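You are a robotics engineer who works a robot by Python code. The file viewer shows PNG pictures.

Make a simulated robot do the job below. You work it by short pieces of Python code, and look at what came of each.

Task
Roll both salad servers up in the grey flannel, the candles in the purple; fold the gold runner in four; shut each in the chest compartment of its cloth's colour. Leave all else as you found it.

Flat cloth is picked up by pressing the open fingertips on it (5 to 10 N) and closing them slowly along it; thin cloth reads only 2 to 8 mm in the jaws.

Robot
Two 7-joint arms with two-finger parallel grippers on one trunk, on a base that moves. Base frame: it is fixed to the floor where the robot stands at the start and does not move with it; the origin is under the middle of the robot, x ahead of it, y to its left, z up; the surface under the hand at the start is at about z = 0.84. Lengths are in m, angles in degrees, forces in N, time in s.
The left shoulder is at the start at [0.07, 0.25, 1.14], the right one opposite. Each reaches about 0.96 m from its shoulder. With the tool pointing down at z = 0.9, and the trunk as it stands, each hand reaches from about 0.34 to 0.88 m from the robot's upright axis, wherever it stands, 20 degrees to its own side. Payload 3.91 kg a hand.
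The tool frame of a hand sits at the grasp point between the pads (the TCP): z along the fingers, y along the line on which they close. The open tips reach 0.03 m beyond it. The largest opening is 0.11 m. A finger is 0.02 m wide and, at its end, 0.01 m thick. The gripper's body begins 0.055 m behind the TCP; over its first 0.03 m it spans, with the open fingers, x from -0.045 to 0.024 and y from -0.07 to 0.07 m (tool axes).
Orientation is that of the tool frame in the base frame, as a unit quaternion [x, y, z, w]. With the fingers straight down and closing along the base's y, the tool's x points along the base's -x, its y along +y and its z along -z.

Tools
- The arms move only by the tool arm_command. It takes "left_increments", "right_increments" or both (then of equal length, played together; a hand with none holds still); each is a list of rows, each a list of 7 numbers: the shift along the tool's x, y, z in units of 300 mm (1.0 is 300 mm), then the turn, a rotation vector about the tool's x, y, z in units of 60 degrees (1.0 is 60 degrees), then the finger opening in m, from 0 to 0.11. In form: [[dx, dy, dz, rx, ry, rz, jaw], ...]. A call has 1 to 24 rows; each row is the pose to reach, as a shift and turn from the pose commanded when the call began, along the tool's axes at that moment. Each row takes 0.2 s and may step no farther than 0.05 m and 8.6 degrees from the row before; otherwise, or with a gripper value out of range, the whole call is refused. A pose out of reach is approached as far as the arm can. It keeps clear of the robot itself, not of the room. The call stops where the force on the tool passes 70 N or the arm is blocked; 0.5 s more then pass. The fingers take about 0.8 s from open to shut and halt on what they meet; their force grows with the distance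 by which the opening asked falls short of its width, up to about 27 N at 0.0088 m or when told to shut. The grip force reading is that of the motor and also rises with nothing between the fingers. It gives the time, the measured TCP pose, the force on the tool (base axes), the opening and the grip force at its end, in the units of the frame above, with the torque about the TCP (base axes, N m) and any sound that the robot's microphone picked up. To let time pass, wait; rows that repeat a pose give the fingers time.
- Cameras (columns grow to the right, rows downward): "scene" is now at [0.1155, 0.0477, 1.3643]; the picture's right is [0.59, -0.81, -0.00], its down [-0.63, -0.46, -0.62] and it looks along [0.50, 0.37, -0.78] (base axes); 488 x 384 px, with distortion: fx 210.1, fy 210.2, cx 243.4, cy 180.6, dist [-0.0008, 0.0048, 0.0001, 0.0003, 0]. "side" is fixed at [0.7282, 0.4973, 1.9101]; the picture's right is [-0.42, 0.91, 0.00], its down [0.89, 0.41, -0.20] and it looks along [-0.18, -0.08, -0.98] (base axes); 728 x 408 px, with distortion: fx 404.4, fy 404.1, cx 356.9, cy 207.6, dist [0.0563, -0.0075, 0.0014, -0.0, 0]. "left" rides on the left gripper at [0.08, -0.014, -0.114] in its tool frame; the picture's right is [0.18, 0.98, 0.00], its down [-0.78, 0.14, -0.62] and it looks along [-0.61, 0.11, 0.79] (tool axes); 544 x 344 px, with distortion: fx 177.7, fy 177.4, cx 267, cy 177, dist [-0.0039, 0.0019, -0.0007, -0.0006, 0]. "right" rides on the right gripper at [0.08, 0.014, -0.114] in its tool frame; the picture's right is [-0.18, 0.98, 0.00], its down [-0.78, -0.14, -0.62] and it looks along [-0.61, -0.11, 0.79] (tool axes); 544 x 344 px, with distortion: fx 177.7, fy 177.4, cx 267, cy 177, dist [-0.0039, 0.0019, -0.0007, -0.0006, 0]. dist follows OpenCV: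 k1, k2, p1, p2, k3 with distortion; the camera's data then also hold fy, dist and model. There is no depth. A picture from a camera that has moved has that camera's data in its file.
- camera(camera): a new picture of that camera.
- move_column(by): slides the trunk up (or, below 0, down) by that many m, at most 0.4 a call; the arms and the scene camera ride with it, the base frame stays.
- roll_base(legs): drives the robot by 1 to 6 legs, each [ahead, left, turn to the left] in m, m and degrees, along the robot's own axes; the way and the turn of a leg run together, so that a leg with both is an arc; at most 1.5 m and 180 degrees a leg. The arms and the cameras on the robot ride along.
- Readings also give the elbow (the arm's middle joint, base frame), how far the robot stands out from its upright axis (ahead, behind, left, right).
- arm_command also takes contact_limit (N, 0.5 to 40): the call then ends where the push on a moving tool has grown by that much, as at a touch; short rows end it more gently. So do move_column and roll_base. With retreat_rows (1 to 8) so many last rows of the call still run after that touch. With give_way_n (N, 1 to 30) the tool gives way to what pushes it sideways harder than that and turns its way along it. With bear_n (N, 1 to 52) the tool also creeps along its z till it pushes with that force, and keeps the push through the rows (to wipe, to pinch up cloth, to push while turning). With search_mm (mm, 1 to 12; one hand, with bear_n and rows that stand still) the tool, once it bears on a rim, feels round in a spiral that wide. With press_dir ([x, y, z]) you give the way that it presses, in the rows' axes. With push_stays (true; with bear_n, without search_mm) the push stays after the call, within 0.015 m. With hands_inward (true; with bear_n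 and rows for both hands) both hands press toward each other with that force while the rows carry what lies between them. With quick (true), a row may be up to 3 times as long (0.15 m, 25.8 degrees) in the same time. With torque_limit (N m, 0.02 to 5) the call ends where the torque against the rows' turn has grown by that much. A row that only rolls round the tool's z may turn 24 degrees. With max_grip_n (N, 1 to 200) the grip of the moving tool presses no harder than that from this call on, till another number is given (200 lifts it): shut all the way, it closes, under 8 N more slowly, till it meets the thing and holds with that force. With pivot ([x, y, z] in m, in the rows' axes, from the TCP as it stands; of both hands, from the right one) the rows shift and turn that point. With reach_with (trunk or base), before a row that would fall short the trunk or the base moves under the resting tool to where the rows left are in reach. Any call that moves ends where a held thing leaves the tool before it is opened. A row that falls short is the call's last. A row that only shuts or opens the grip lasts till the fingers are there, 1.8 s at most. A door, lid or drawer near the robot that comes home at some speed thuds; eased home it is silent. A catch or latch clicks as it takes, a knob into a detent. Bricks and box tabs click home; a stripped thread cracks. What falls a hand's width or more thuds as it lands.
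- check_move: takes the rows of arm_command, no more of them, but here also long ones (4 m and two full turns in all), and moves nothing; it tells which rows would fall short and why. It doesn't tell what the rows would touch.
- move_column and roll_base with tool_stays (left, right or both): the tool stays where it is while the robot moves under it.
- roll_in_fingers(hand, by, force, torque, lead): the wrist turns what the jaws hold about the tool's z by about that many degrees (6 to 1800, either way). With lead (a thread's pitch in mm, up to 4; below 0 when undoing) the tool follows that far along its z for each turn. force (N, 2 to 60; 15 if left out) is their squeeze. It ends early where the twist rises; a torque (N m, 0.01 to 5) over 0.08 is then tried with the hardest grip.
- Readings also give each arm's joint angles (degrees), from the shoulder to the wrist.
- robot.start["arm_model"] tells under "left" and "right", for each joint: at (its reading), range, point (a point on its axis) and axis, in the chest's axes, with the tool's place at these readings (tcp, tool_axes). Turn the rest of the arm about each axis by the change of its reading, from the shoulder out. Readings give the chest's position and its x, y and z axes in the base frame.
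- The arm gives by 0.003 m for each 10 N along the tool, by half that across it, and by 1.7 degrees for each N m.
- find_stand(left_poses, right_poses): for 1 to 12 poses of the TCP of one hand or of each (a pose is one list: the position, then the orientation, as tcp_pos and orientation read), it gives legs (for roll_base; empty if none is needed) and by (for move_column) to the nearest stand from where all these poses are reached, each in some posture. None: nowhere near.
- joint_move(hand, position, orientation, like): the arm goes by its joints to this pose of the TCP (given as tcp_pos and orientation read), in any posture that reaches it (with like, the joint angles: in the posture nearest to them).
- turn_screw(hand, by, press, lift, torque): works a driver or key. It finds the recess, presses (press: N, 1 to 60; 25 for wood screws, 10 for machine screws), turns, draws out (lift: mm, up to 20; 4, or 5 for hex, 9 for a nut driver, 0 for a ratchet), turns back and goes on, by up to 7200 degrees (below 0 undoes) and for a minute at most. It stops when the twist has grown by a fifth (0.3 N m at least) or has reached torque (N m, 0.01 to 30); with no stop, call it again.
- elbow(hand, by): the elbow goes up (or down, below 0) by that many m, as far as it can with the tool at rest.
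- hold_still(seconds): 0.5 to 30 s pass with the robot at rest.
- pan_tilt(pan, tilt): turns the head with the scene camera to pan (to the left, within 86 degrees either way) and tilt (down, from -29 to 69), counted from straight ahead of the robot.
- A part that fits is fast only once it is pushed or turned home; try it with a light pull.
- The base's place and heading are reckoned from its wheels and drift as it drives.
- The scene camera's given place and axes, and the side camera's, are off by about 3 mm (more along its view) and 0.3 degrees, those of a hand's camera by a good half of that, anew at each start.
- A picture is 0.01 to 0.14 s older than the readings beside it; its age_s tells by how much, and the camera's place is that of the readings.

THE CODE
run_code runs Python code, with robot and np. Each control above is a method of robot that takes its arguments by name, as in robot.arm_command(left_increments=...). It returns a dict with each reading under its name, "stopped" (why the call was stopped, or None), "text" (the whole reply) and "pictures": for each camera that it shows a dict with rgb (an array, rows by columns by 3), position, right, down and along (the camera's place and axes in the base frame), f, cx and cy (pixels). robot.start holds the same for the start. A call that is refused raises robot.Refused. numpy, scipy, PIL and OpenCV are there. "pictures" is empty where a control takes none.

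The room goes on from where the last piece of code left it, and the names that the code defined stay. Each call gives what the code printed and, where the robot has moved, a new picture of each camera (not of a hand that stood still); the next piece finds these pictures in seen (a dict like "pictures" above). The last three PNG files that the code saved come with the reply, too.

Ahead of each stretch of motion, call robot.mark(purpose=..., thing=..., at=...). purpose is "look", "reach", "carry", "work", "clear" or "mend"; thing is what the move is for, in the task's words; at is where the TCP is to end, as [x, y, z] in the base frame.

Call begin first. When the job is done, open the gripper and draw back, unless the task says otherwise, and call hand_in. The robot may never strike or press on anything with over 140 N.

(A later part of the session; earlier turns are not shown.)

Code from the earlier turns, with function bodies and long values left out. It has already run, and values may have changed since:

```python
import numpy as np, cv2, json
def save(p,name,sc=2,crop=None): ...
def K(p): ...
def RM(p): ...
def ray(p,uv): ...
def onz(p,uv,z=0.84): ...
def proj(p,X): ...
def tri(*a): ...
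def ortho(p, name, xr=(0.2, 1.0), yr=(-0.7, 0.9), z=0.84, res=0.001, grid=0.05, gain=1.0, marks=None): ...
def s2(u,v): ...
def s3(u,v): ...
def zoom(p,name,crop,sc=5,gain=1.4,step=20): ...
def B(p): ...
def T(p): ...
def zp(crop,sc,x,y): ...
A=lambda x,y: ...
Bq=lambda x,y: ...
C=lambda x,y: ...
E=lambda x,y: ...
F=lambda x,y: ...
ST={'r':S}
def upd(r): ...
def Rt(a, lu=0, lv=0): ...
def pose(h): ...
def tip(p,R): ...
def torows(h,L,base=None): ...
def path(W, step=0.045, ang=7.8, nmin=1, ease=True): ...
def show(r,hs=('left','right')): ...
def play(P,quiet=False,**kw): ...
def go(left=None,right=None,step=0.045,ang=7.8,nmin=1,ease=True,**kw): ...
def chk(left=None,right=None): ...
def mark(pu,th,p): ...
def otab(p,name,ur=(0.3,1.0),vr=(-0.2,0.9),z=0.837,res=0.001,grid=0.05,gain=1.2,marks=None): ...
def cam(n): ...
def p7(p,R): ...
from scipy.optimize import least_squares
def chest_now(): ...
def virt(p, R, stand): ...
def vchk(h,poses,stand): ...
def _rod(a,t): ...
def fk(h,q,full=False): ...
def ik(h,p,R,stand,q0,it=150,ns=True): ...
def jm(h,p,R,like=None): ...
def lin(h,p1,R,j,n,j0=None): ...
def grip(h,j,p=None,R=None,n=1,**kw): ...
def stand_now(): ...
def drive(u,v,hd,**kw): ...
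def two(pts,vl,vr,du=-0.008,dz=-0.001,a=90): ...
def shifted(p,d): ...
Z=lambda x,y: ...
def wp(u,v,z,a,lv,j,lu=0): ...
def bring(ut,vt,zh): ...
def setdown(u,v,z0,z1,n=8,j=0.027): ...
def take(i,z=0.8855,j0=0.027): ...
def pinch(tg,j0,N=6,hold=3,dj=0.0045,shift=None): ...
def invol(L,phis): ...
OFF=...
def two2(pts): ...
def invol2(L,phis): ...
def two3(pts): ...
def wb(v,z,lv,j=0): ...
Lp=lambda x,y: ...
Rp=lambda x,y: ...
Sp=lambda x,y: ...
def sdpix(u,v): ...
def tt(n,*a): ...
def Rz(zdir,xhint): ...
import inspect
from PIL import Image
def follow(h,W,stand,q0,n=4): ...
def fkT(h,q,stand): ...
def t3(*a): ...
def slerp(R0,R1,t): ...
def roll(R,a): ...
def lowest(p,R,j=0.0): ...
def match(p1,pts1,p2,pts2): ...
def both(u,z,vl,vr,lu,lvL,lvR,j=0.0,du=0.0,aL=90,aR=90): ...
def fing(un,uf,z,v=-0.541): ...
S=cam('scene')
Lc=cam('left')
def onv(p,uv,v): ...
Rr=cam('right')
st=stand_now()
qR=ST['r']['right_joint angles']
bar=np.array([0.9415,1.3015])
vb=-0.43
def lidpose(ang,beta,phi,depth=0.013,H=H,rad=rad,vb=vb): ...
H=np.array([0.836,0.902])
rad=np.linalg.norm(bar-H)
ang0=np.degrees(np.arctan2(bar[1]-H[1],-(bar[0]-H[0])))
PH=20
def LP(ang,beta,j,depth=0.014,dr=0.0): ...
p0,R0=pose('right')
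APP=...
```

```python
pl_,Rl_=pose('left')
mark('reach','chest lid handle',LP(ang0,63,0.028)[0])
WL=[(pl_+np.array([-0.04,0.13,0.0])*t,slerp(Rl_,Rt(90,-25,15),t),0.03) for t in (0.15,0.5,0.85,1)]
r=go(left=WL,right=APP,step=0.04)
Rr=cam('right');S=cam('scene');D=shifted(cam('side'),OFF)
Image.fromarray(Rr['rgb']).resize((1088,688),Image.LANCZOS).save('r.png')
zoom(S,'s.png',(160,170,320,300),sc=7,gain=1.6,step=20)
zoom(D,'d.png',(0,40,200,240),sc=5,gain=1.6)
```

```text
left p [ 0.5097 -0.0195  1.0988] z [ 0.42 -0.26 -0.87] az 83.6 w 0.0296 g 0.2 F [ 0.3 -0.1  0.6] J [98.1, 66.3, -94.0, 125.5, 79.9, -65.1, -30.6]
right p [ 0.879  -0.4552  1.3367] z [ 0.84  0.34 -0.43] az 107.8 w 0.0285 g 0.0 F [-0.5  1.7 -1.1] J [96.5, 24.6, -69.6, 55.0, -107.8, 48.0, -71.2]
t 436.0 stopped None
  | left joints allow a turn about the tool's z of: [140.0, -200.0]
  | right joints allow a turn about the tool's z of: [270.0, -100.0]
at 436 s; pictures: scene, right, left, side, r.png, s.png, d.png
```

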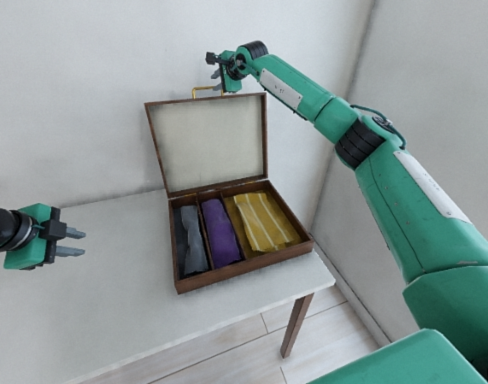

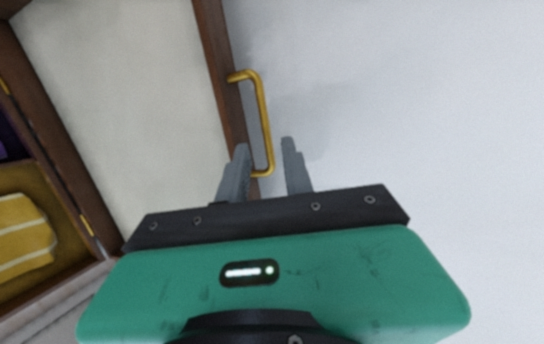

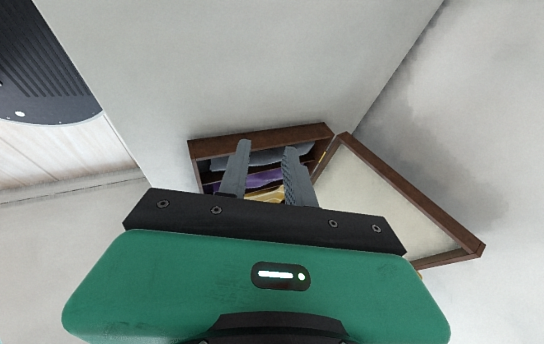

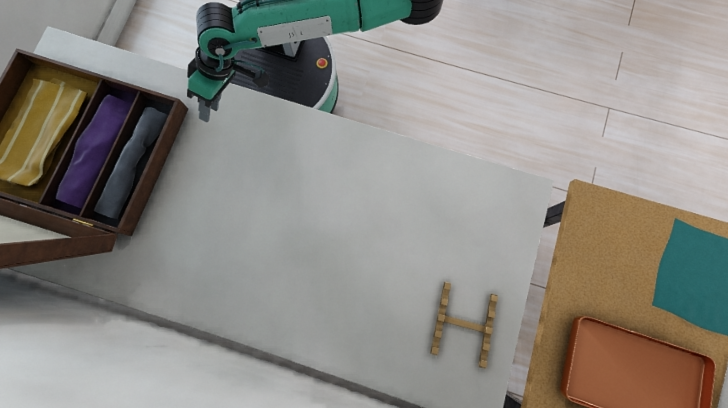

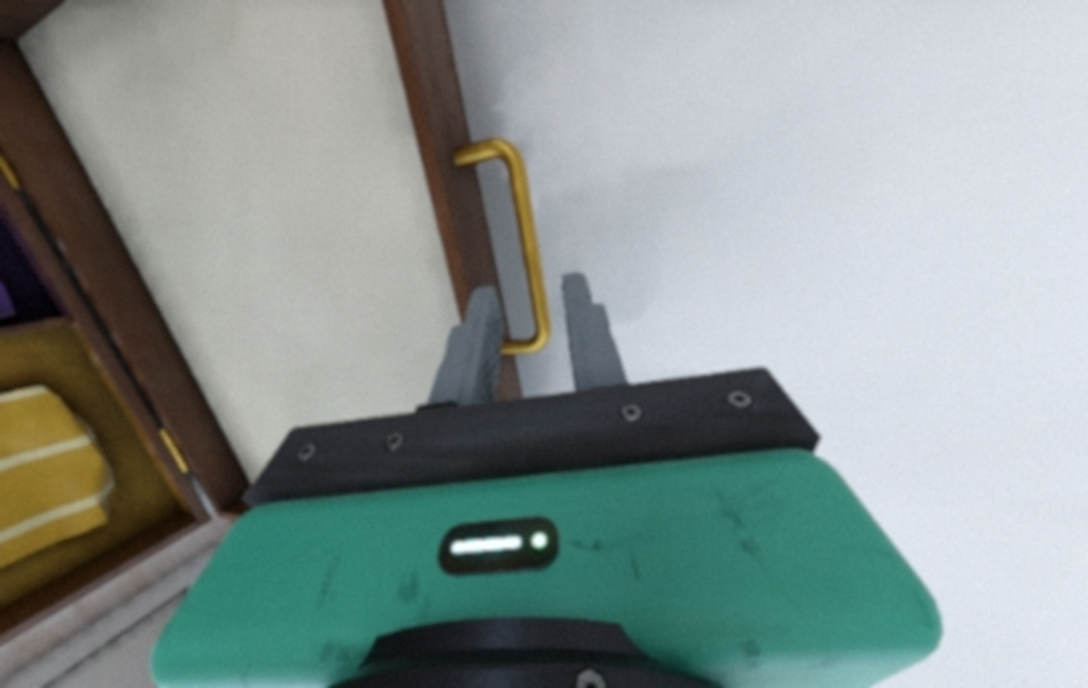

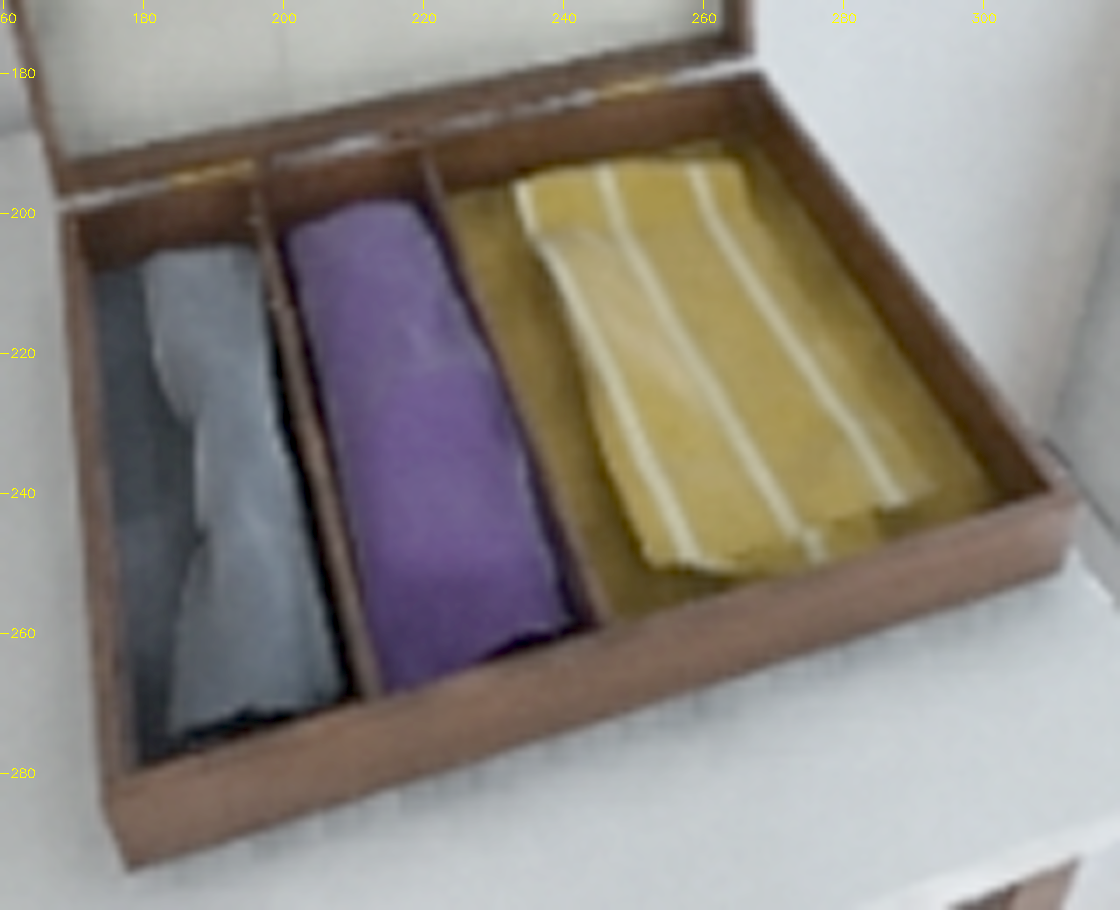

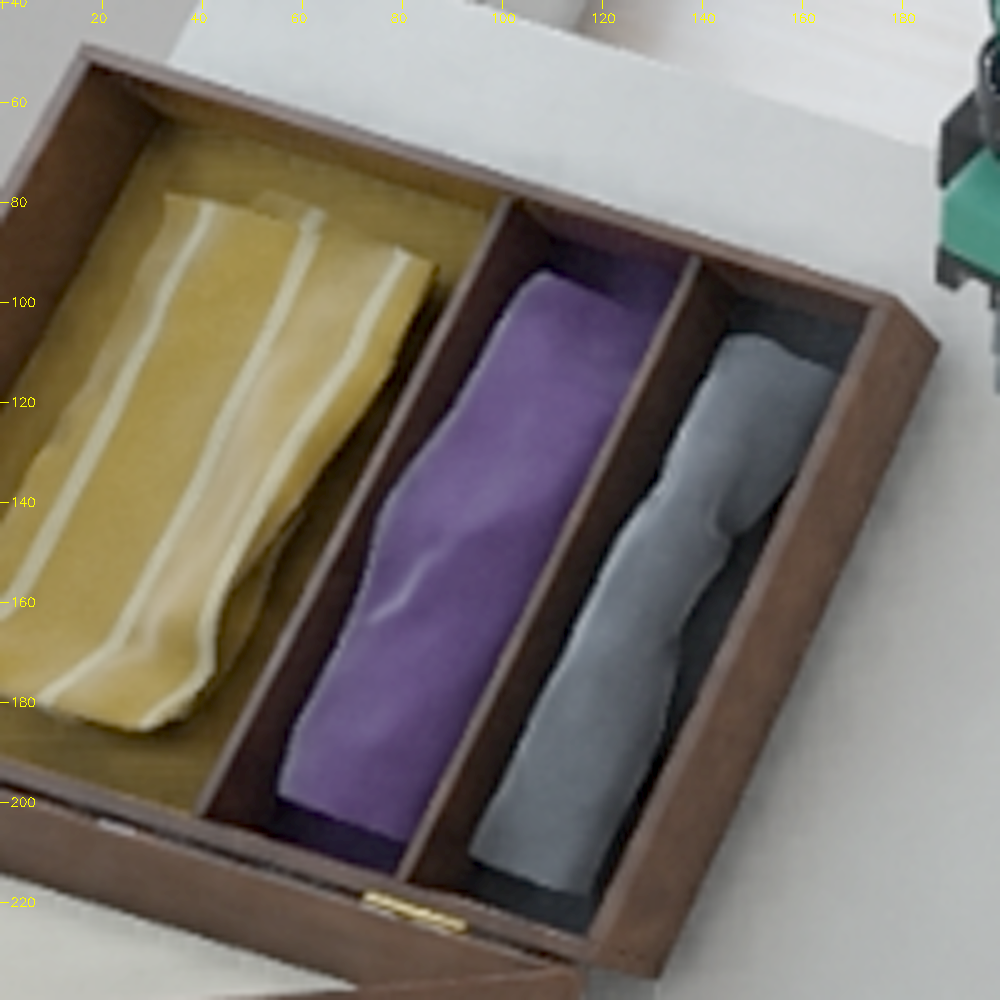

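```python
zoom(Rr,'r.png',(0,170,110,300),sc=8,gain=1.6,step=10)
zoom(Rr,'r2.png',(210,55,310,190),sc=7,gain=1.2,step=10)
for n,a,b in [('spine closed corner',(233.8,195.7),(28.5,184.5)),('spine s2',(246,193),(9,180.5)),('s3 bend',(237,205),(41,166)),('s2 bend',(248.5,205),(23,168)),('end s3',(258.5,250),(80.5,90)),('end s2 top',(273,246),(61,85)),('end s1',(288,241.5),(41,80)),('end corner',(293,239.5),(32.5,78.5)),('end closed',(252,250),(86.5,92.5))]:
    print(n,*t3((S,a),(D,b)))
```

```text
spine closed corner [ 0.7855 -0.4786  0.8863] [0.0004, 0.0004]
spine s2 [ 0.7913 -0.5358  0.8801] [0.0015, 0.0015]
s3 bend [ 0.7312 -0.4767  0.8802] [0.0008, 0.0008]
s2 bend [ 0.7478 -0.5362  0.8522] [0.0044, 0.0044]
end s3 [ 0.5036 -0.4826  0.8724] [0.0002, 0.0002]
end s2 top [ 0.5057 -0.5382  0.8693] [0.0013, 0.0013]
end s1 [ 0.5084 -0.598   0.8652] [0.0007, 0.0007]
end corner [ 0.5114 -0.6202  0.8648] [0.0015, 0.0015]
end closed [ 0.5068 -0.4601  0.8781] [0.0002, 0.0002]
at 436 s; pictures: r.png, r2.png
```

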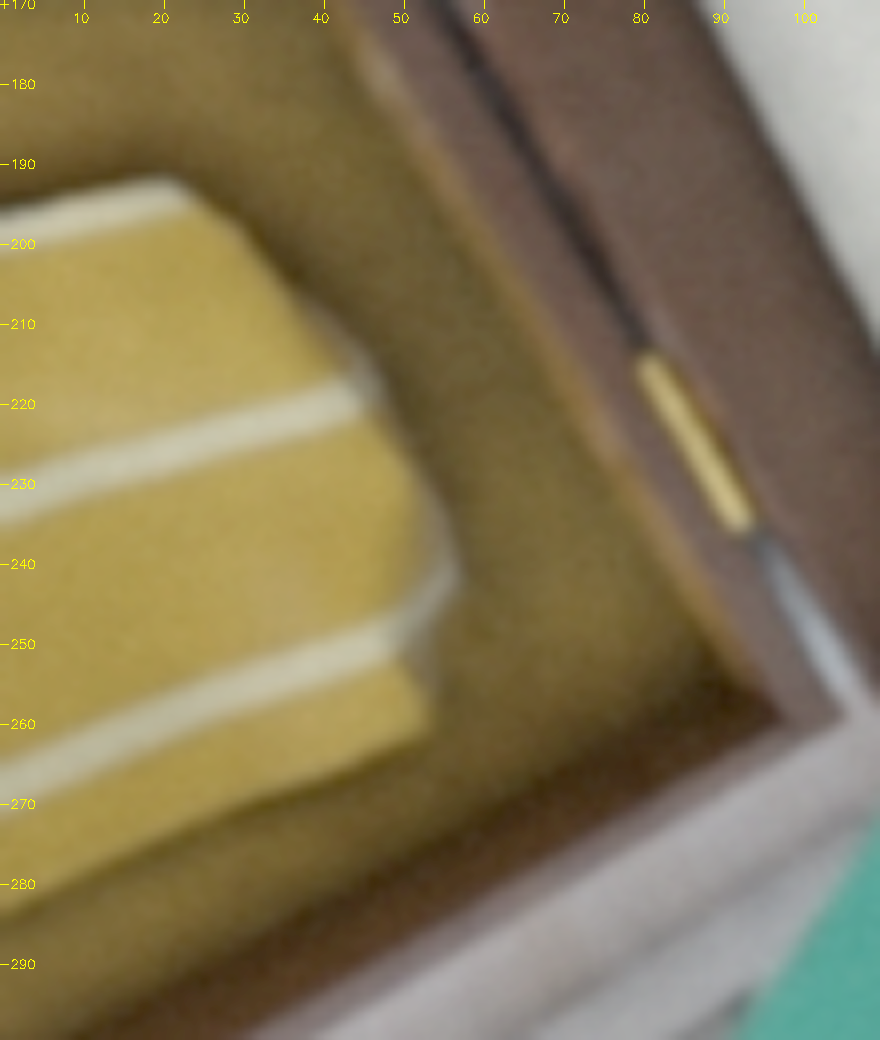

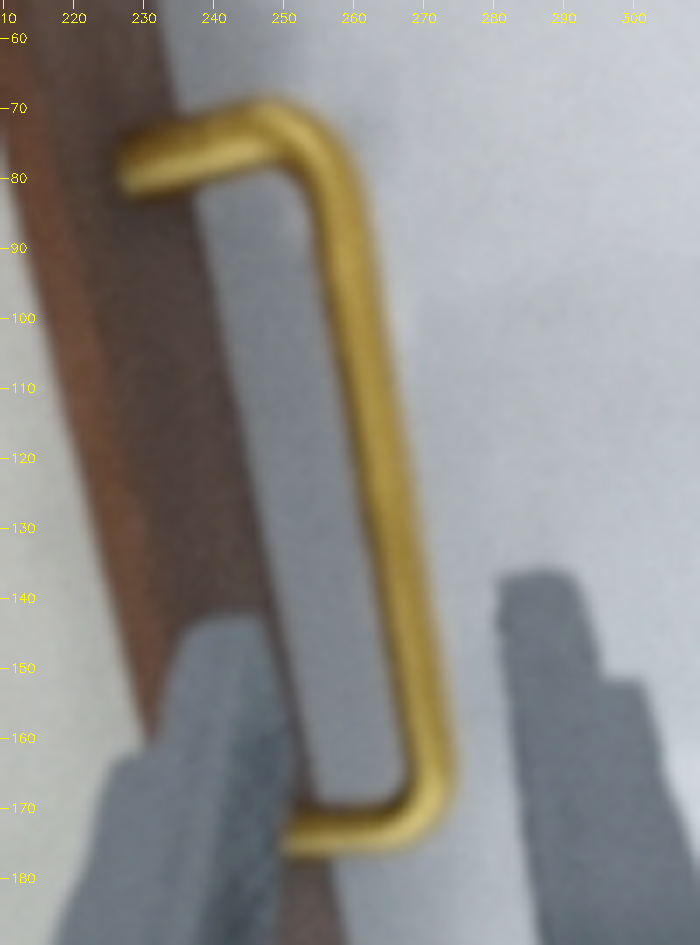

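```python
Lc=cam('left')
zoom(S,'s.png',(180,65,245,110),sc=14,gain=1.3,step=5)
for n,a,b in [('left',(255.5,72.5),(192.8,88.3)),('right',(271.7,172.5),(221.5,86.3))]:
    print(n,t3((Rr,a),(S,b)))
print(proj(Rr,B([bar[0],-0.38,bar[1]])),proj(Rr,B([bar[0],-0.48,bar[1]])))
def barfit(x): 
    return np.r_[proj(Rr,B([x[0],x[2]+x[3]/2,x[1]]))[0]-[255.5,72.5],proj(Rr,B([x[0],x[2]-x[3]/2,x[1]]))[0]-[271.7,172.5],(x[3]-0.104)*2000]
s_=least_squares(barfit,[0.94,1.30,-0.43,0.104]);print(s_.x,s_.fun)
print('hinge R',[T(onz(Rr,(86.5,225),z)).round(4) for z in (0.898,0.902,0.906)])
```

```text
left (array([ 0.9334, -0.3756,  1.3037]), [0.0036, 0.0036])
right (array([ 0.9499, -0.4855,  1.2965]), [0.0029, 0.0029])
[[257.01209861  82.19755572]] [[271.98097352 172.77967005]]
[ 0.93395396  1.30610508 -0.42497352  0.104     ] [-1.50779505e-01  2.49831031e-02  1.78015732e-01 -2.93794723e-02
 -1.20203847e-09]
hinge R [array([ 0.8355, -0.5633,  0.898 ]), array([ 0.8349, -0.5621,  0.902 ]), array([ 0.8344, -0.561 ,  0.906 ])]
at 436 s; pictures: s.png
```

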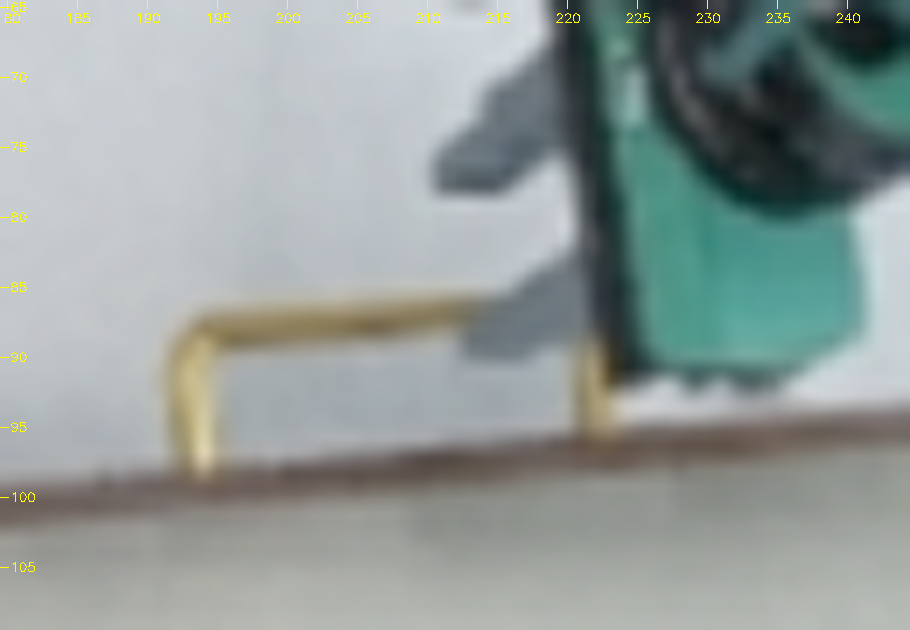

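```python
bar=np.array([0.938,1.304]);vb=-0.428;H=np.array([0.835,0.902]);rad=np.linalg.norm(bar-H);ang0=np.degrees(np.arctan2(bar[1]-H[1],-(bar[0]-H[0])));print(rad,ang0)
w=LP(ang0,63,0.026,depth=0.014,dr=0.002)
r=go(right=[w],step=0.015)
Rr=cam('right');zoom(Rr,'r2.png',(200,80,330,215),sc=7,gain=1.2,step=10)
print(proj(Rr,B([bar[0],vb+0.053,bar[1]])),proj(Rr,B([bar[0],vb,bar[1]])),proj(Rr,B([bar[0],vb-0.053,bar[1]])))
```

```text
0.4149855419168239 104.37110686445115
right p [ 0.9247 -0.4328  1.314 ] z [ 0.84  0.34 -0.43] az 107.9 w 0.0255 g 0.0 F [-0.5  1.7 -0.9] J [96.0, 15.2, -68.2, 38.3, -103.9, 43.9, -81.3]
t 438.2 stopped None
  | right joints allow a turn about the tool's z of: [260.0, -90.0]
[[252.45221284  93.6478006 ]] [[264.37505271 159.46701514]] [[274.05800003 213.02070741]]
at 438 s; pictures: scene, right, side, r2.png
```

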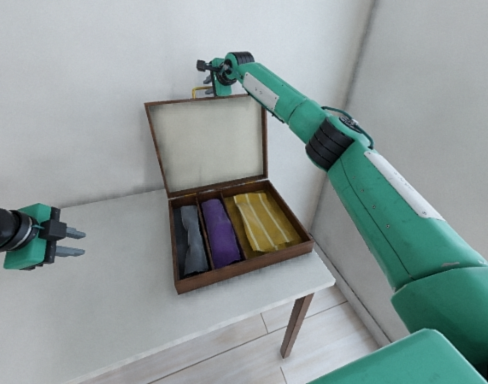

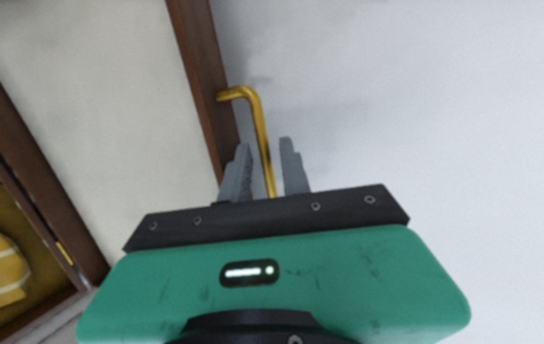

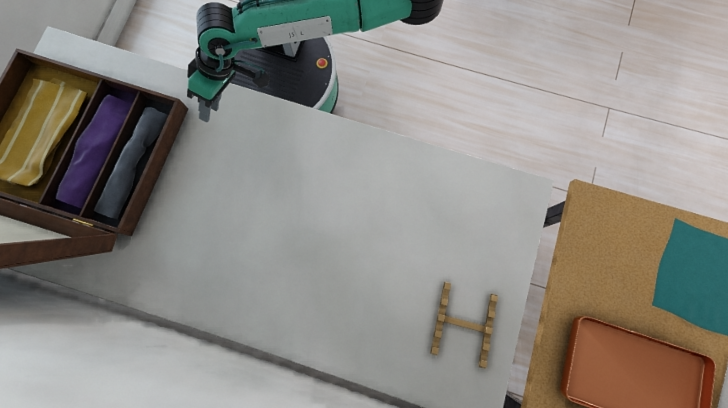

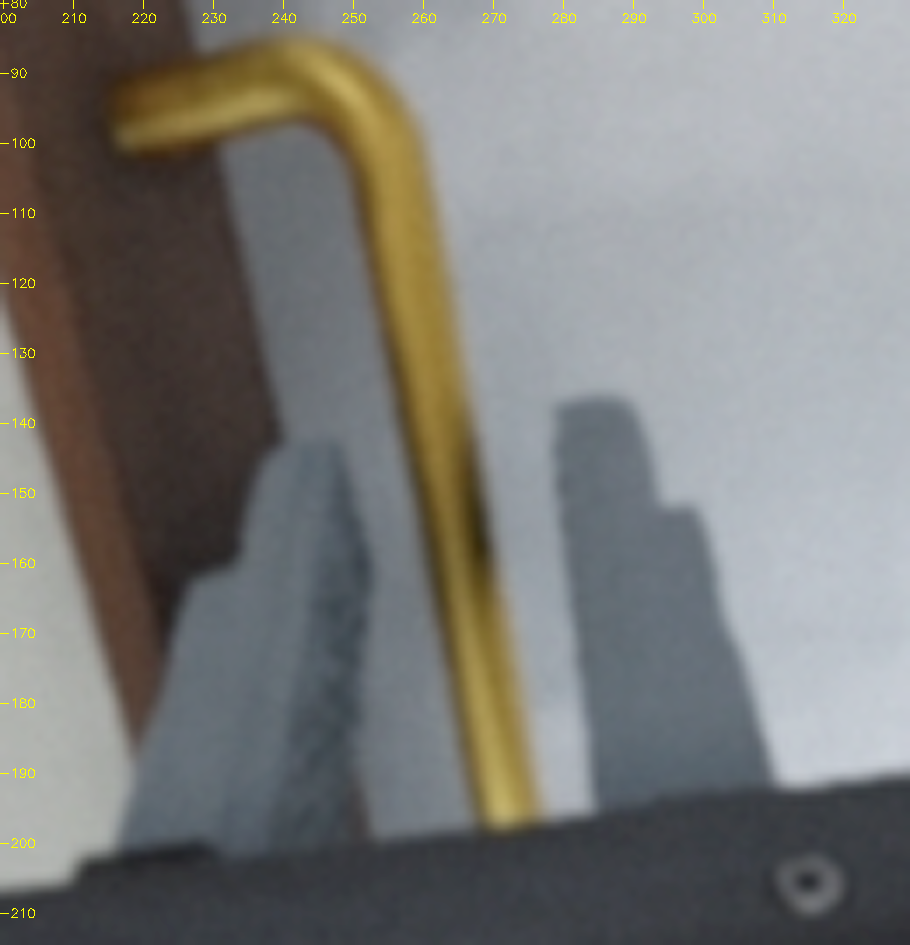

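```python
rad=0.416
F0=np.array(ST['r']['right_force'])
w=LP(ang0,63,0.0,depth=0.015)
r=play({'right':[w]*2},max_grip_n=16)
mark('work','chest lid: shut it',LP(4.3,38,0,depth=0.015)[0])
def beta(a): return float(np.interp(a,[4,25,40,55,70,85,95,105],[38,39,40,41,43,47,54,63.6]))
def arc(a0,a1,n,ease=True):
    w=np.ones(n)
    if ease: w[0]=0.5;w[-1]=0.5
    return [LP(a,beta(a),0.0,depth=0.015) for a in a0+(a1-a0)*np.cumsum(w)/w.sum()]
r=play({'right':arc(ang0,88,7)})
def ft(a):
    F=T(np.array(ST['r']['right_force']));a=np.radians(a);er=np.array([-np.cos(a),0,np.sin(a)]);et=np.array([np.sin(a),0,np.cos(a)])
    print('radial',(F@er).round(1),'tangential(open +)',(F@et).round(1),'v',F[1].round(1),'moment',ST['r']['right_moment'])
ft(88)
Rr=cam('right');zoom(Rr,'r2.png',(200,80,330,215),sc=7,gain=1.2,step=10)
```

```text
right p [ 0.926  -0.4341  1.3115] z [ 0.84  0.34 -0.43] az 107.9 w 0.0099 g 2.0 F [ 0.6  1.3 -0.1] J [95.8, 15.2, -68.3, 38.2, -103.9, 43.5, -81.6]
t 439.1 stopped None
  | right joints allow a turn about the tool's z of: [260.0, -90.0]
right p [ 0.8078 -0.4354  1.3298] z [ 0.71  0.35 -0.61] az 105.8 w 0.0099 g 15.4 F [-0.5 -0.8  6.7] J [98.4, 28.6, -70.4, 66.8, -103.6, 62.9, -60.7]
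t 440.9 stopped None
  | right joints allow a turn about the tool's z of: [240.0, -110.0]
radial 6.7 tangential(open +) -0.3 v -0.8 moment [-0.07, -0.33, -0.15]
at 441 s; pictures: scene, right, side, r2.png
```

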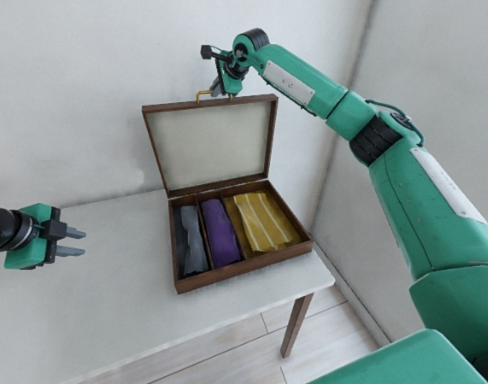

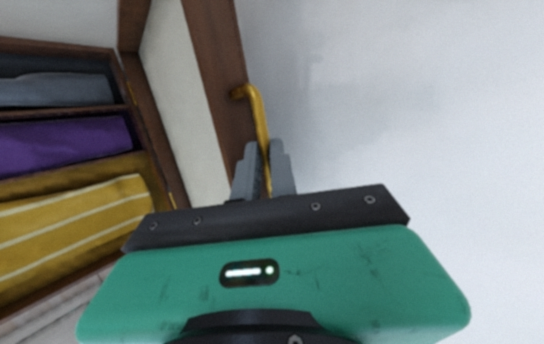

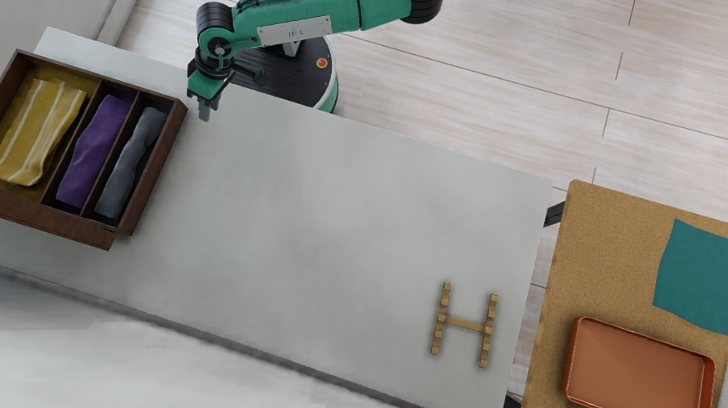

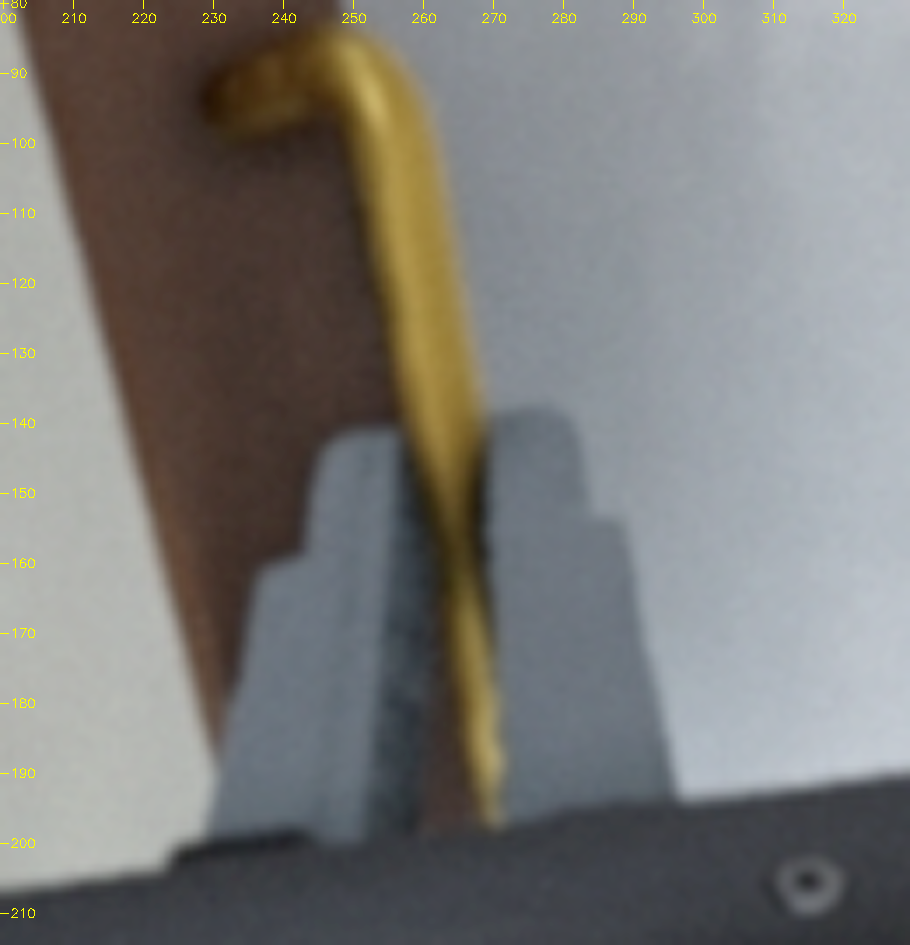

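```python
def arc2(a0,a1,n,r0,r1):
    w=np.ones(n);w[0]=0.5;w[-1]=0.5;t=np.cumsum(w)/w.sum()
    return [LP(a0+(a1-a0)*x,beta(a0+(a1-a0)*x),0.0,depth=0.015,dr=r0+(r1-r0)*min(1,3*x)) for x in t]
r=play({'right':arc2(88,50,11,0,0.002)})
ft(50)
Rr=cam('right');zoom(Rr,'r2.png',(200,70,330,215),sc=7,gain=1.2,step=10)
```

```text
right p [ 0.556  -0.4366  1.2312] z [ 0.61  0.33 -0.72] az 103.1 w 0.0099 g 16.0 F [-2.6 -6.8  0.9] J [93.1, 51.5, -71.5, 119.9, -106.5, 73.6, -27.6]
t 443.6 stopped None
  | right joints allow a turn about the tool's z of: [220.0, -140.0]
radial 2.3 tangential(open +) -1.4 v -6.8 moment [-0.32, -0.13, -0.1]
at 444 s; pictures: scene, right, side, r2.png
```

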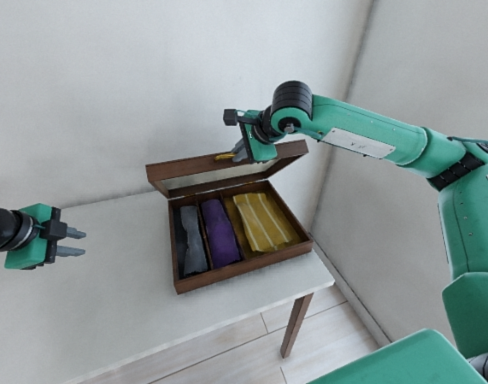

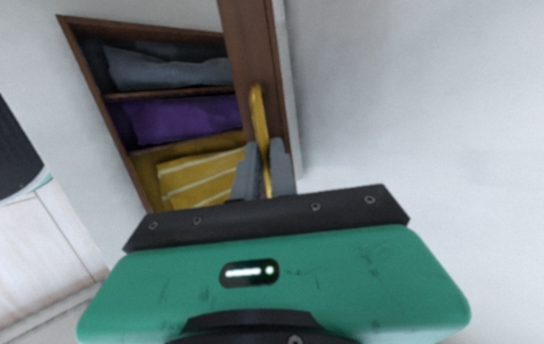

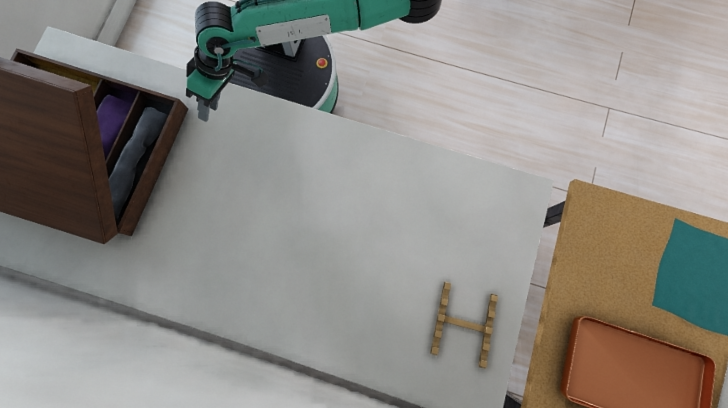

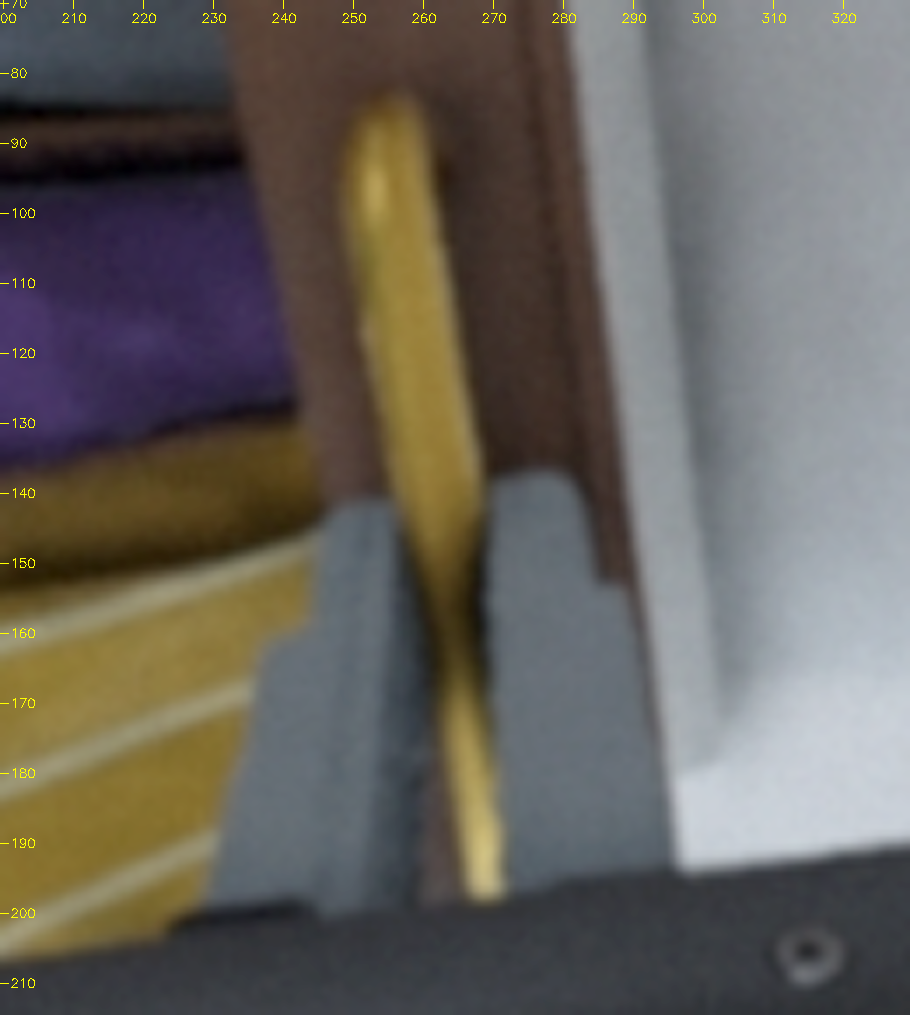

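```python
rows=arc2(50,9,13,0.002,0.002)
rows=[(p+np.array([0,-0.0035-0.002*(i+1)/len(rows),0]),R,j) for i,(p,R,j) in enumerate(rows)]
r=robot.check_move(right_increments=torows('right',rows));print(r['text'])
if 'every row' in r['text']:
    r=play({'right':rows})
    ft(9)
    Rr=cam('right');zoom(Rr,'r2.png',(180,40,350,215),sc=5,gain=1.4,step=10)
    Lc=cam('left');zoom(Lc,'l.png',(170,100,360,200),sc=6,gain=1.5,step=10)
```

```text
every row is in reach
right p [ 0.4148 -0.4351  0.9771] z [ 0.58  0.34 -0.74] az 102.8 w 0.0099 g 16.5 F [ 4.7 -5.  -3.6] J [62.8, 61.1, -86.4, 142.3, -149.7, 63.0, -7.0]
t 446.6 stopped None
  | right joints allow a turn about the tool's z of: [260.0, -200.0]
radial -5.2 tangential(open +) -2.8 v -5.0 moment [-0.48, -0.19, 0.01]
at 447 s; pictures: scene, right, side, r2.png, l.png
```

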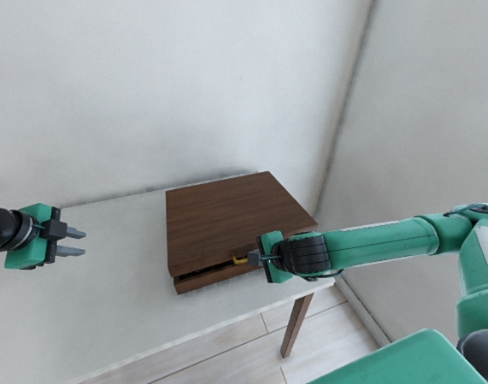

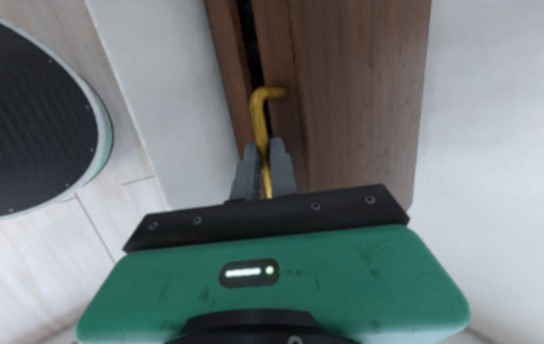

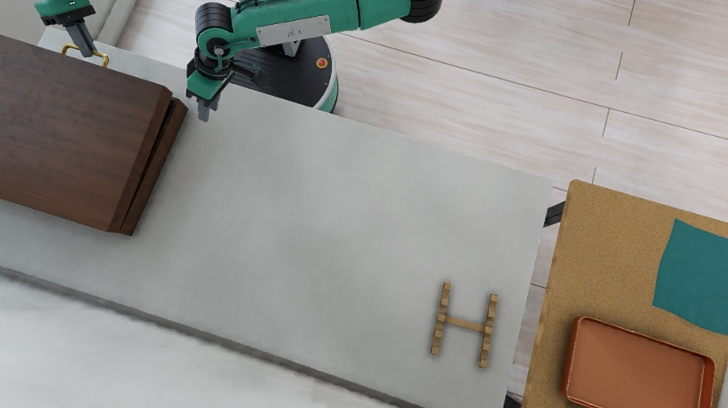

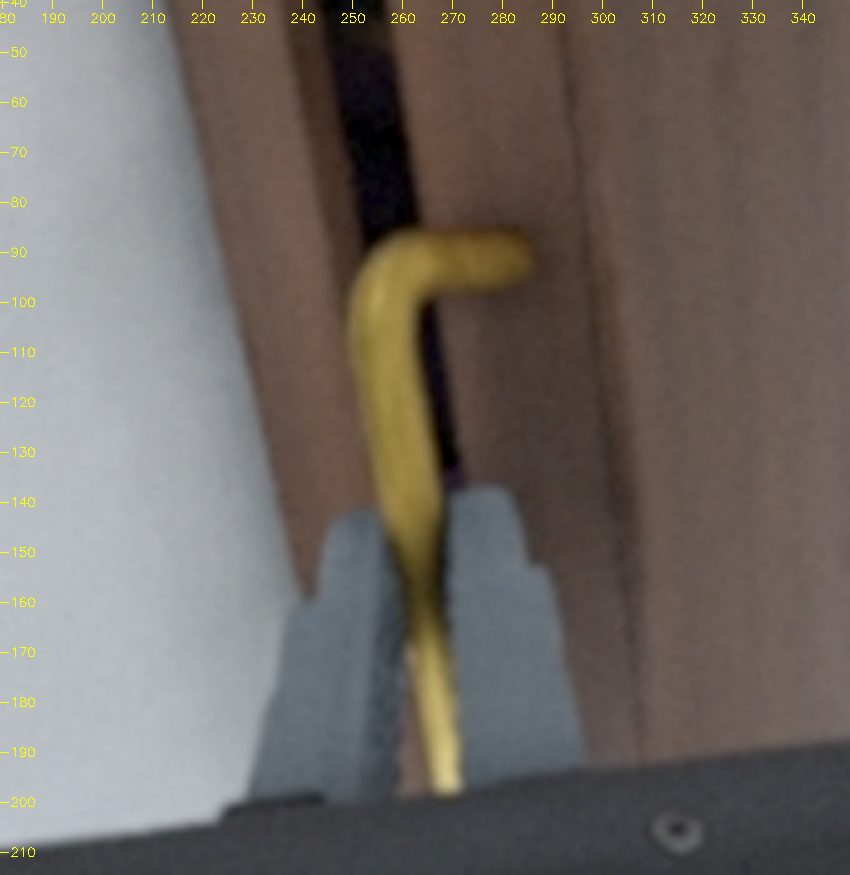

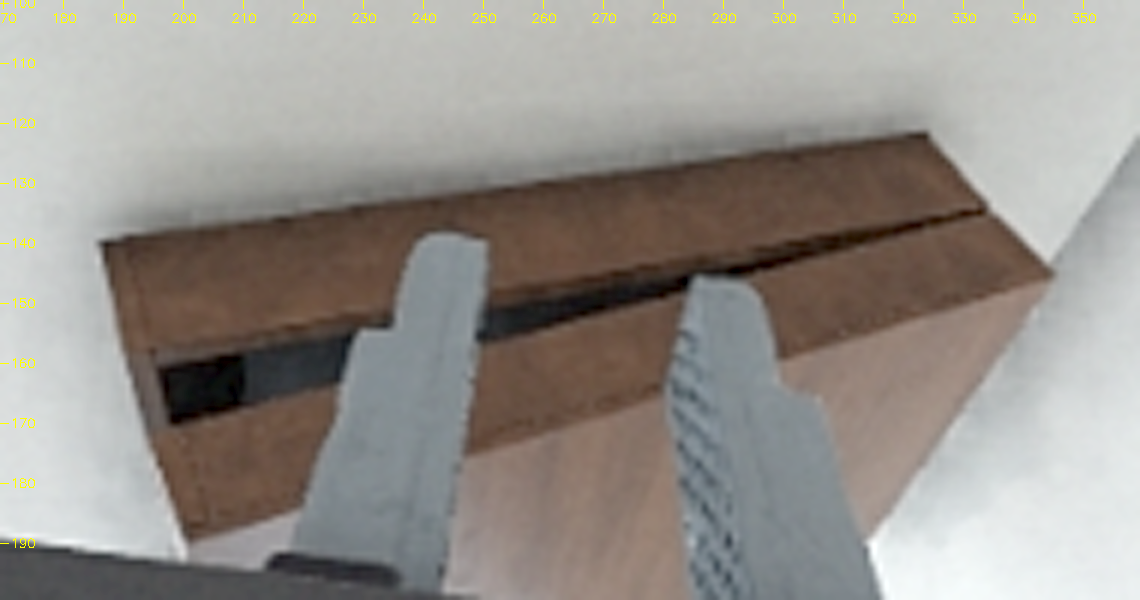

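```python
p_,R_=pose('right')
rows=[]
for i in range(1,13):
    a=9-0.5*i;d=0.418*np.array([-(np.cos(np.radians(a))-np.cos(np.radians(9))),0,np.sin(np.radians(a))-np.sin(np.radians(9))])
    rows.append((p_+d+np.array([0.0012,-0.001,0])*min(1,i/3),R_,0.0))
r=robot.check_move(right_increments=torows('right',rows));print(r['text'])
if 'every row' in r['text']:
    r=play({'right':rows},contact_limit=6)
    print(r['text'][:1200])
    ft(4.3)
    Lc=cam('left');zoom(Lc,'l.png',(170,100,360,200),sc=6,gain=1.5,step=10)
```

```text
every row is in reach
right p [ 0.4108 -0.4346  0.9403] z [ 0.58  0.34 -0.74] az 102.9 w 0.0099 g 16.0 F [ 3.4 -4.1 -0.1] J [59.0, 60.4, -89.3, 140.0, -156.5, 60.7, -5.8]
t 449.6 stopped stopped in row 12 (right hand): the force on the tool changed by as much as was asked; the commanded pose now lies on the row's line, as far along as the tool got
  | right joints allow a turn about the tool's z of: [260.0, -190.0]
  | stopped in row 12 (right hand): the force on the tool changed by as much as was asked; the commanded pose now lies on the row's line, as far along as the tool got
clock: 449.6
left_tcp_pos: [0.5088, 0.0416, 1.0989]
left_orientation: [0.661, 0.706, 0.079, 0.24]
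left_force: [0.2, -0.2, 0.8]
left_moment: [0.06, 0.07, -0.01]
left_gripper_width: 0.0296
left_grasp_force: 0.1
left_joint angles: [99.2, 66.1, -95.3, 125.3, 80.2, -64.6, -30.6]
left_elbow: [0.179, 0.3621, 1.262]
right_tcp_pos: [0.4607, -0.3813, 0.9403]
right_orientation: [0.571, 0.738, 0.346, 0.094]
right_force: [3.9, -3.7, -0.1]
right_moment: [-0.32, -0.21, 0.04]
right_gripper_width: 0.0099
right_grasp_force: 16.0
right_joint angles: [59.0, 60.4, -89.3, 140.0, -156.5, 60.7, -5.8]
right_elbow: [0.3229, -0.825, 1.1249]
right joints allow a turn about the tool's z of: [260.0, -190.0]
trunk travel left (down, up): [-0.67, 0.27]
robot x, y, heading: [0.0027, -0.2724, 6.6]
stands out: [0.57, 0.29, 0.68, 0.66]
chest position: [0.0064, -0.2705, 1.2351]
chest axes: [[0.9934, 0.115, -0.0033], [-0.115, 0.9934, 0.0006], [0.0034, -0.0002, 1.0]]
head pan, tilt: [-18.0, 36.1]
stopped in row 12 (right hand): the force on the tool changed by as much as was asked; the commanded pose now lies on the row's line, as far along as the tool got
radial -3.4 tangential(open +) 0.2 v -4.1 moment [-0.32, -0.21, 0.04]
at 450 s; pictures: scene, right, side, l.png
```

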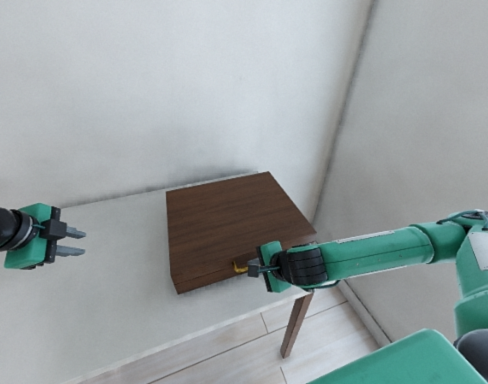

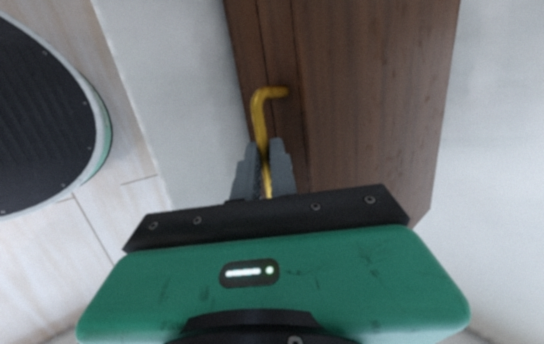

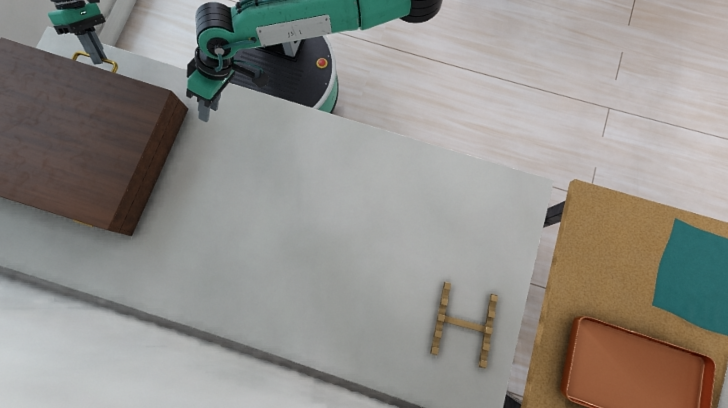

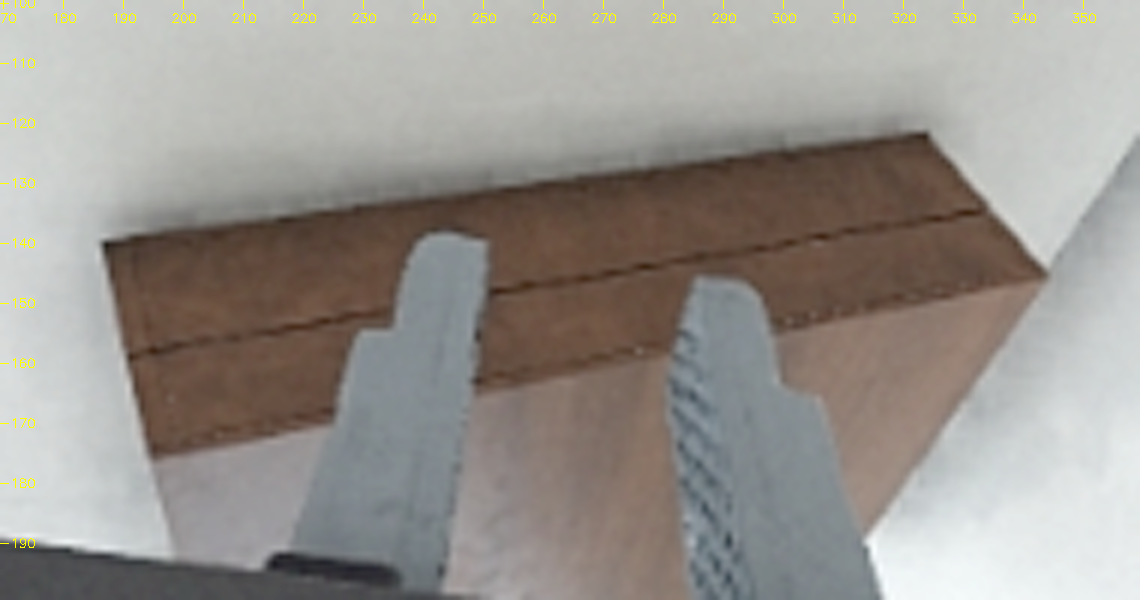

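```python
p_,R_=pose('right');t_=p_+0.03*R_[:,2]
W=[wp(t_[0]-0.012,t_[1]-0.008,t_[2]+0.02,90,-20,0.02,lu=-33),wp(t_[0]-0.022,t_[1]-0.025,t_[2]+0.06,90,-20,0.03,lu=-22),wp(0.41,-0.54,1.09,90,-12,0.06,lu=-10)]
PP=path({'right':W},0.03,6)
rows=[(p_,R_,0.02)]*2+PP['right']
r=robot.check_move(right_increments=torows('right',rows));print(r['text'])
if 'every row' in r['text']:
    mark('clear','chest lid handle',W[-1][0])
    r=play({'right':rows})
    S=cam('scene');Image.fromarray(S['rgb']).resize((976,768),Image.LANCZOS).save('s.png')
    D=cam('side');Image.fromarray(D['rgb']).resize((1456,816),Image.LANCZOS).save('d.png')
    Lc=cam('left');zoom(Lc,'l.png',(170,100,360,200),sc=6,gain=1.5,step=10)
```

```text
every row is in reach
right p [ 0.4067 -0.5461  1.1154] z [ 0.17  0.23 -0.96] az 91.7 w 0.0608 g 0.0 F [-0.2  0.8 -0.3] J [88.5, 72.7, -76.0, 132.5, -83.4, 83.0, -30.6]
t 453.9 stopped None
  | right joints allow a turn about the tool's z of: [200.0, -140.0]
at 454 s; pictures: scene, right, side, s.png, d.png, l.png
```

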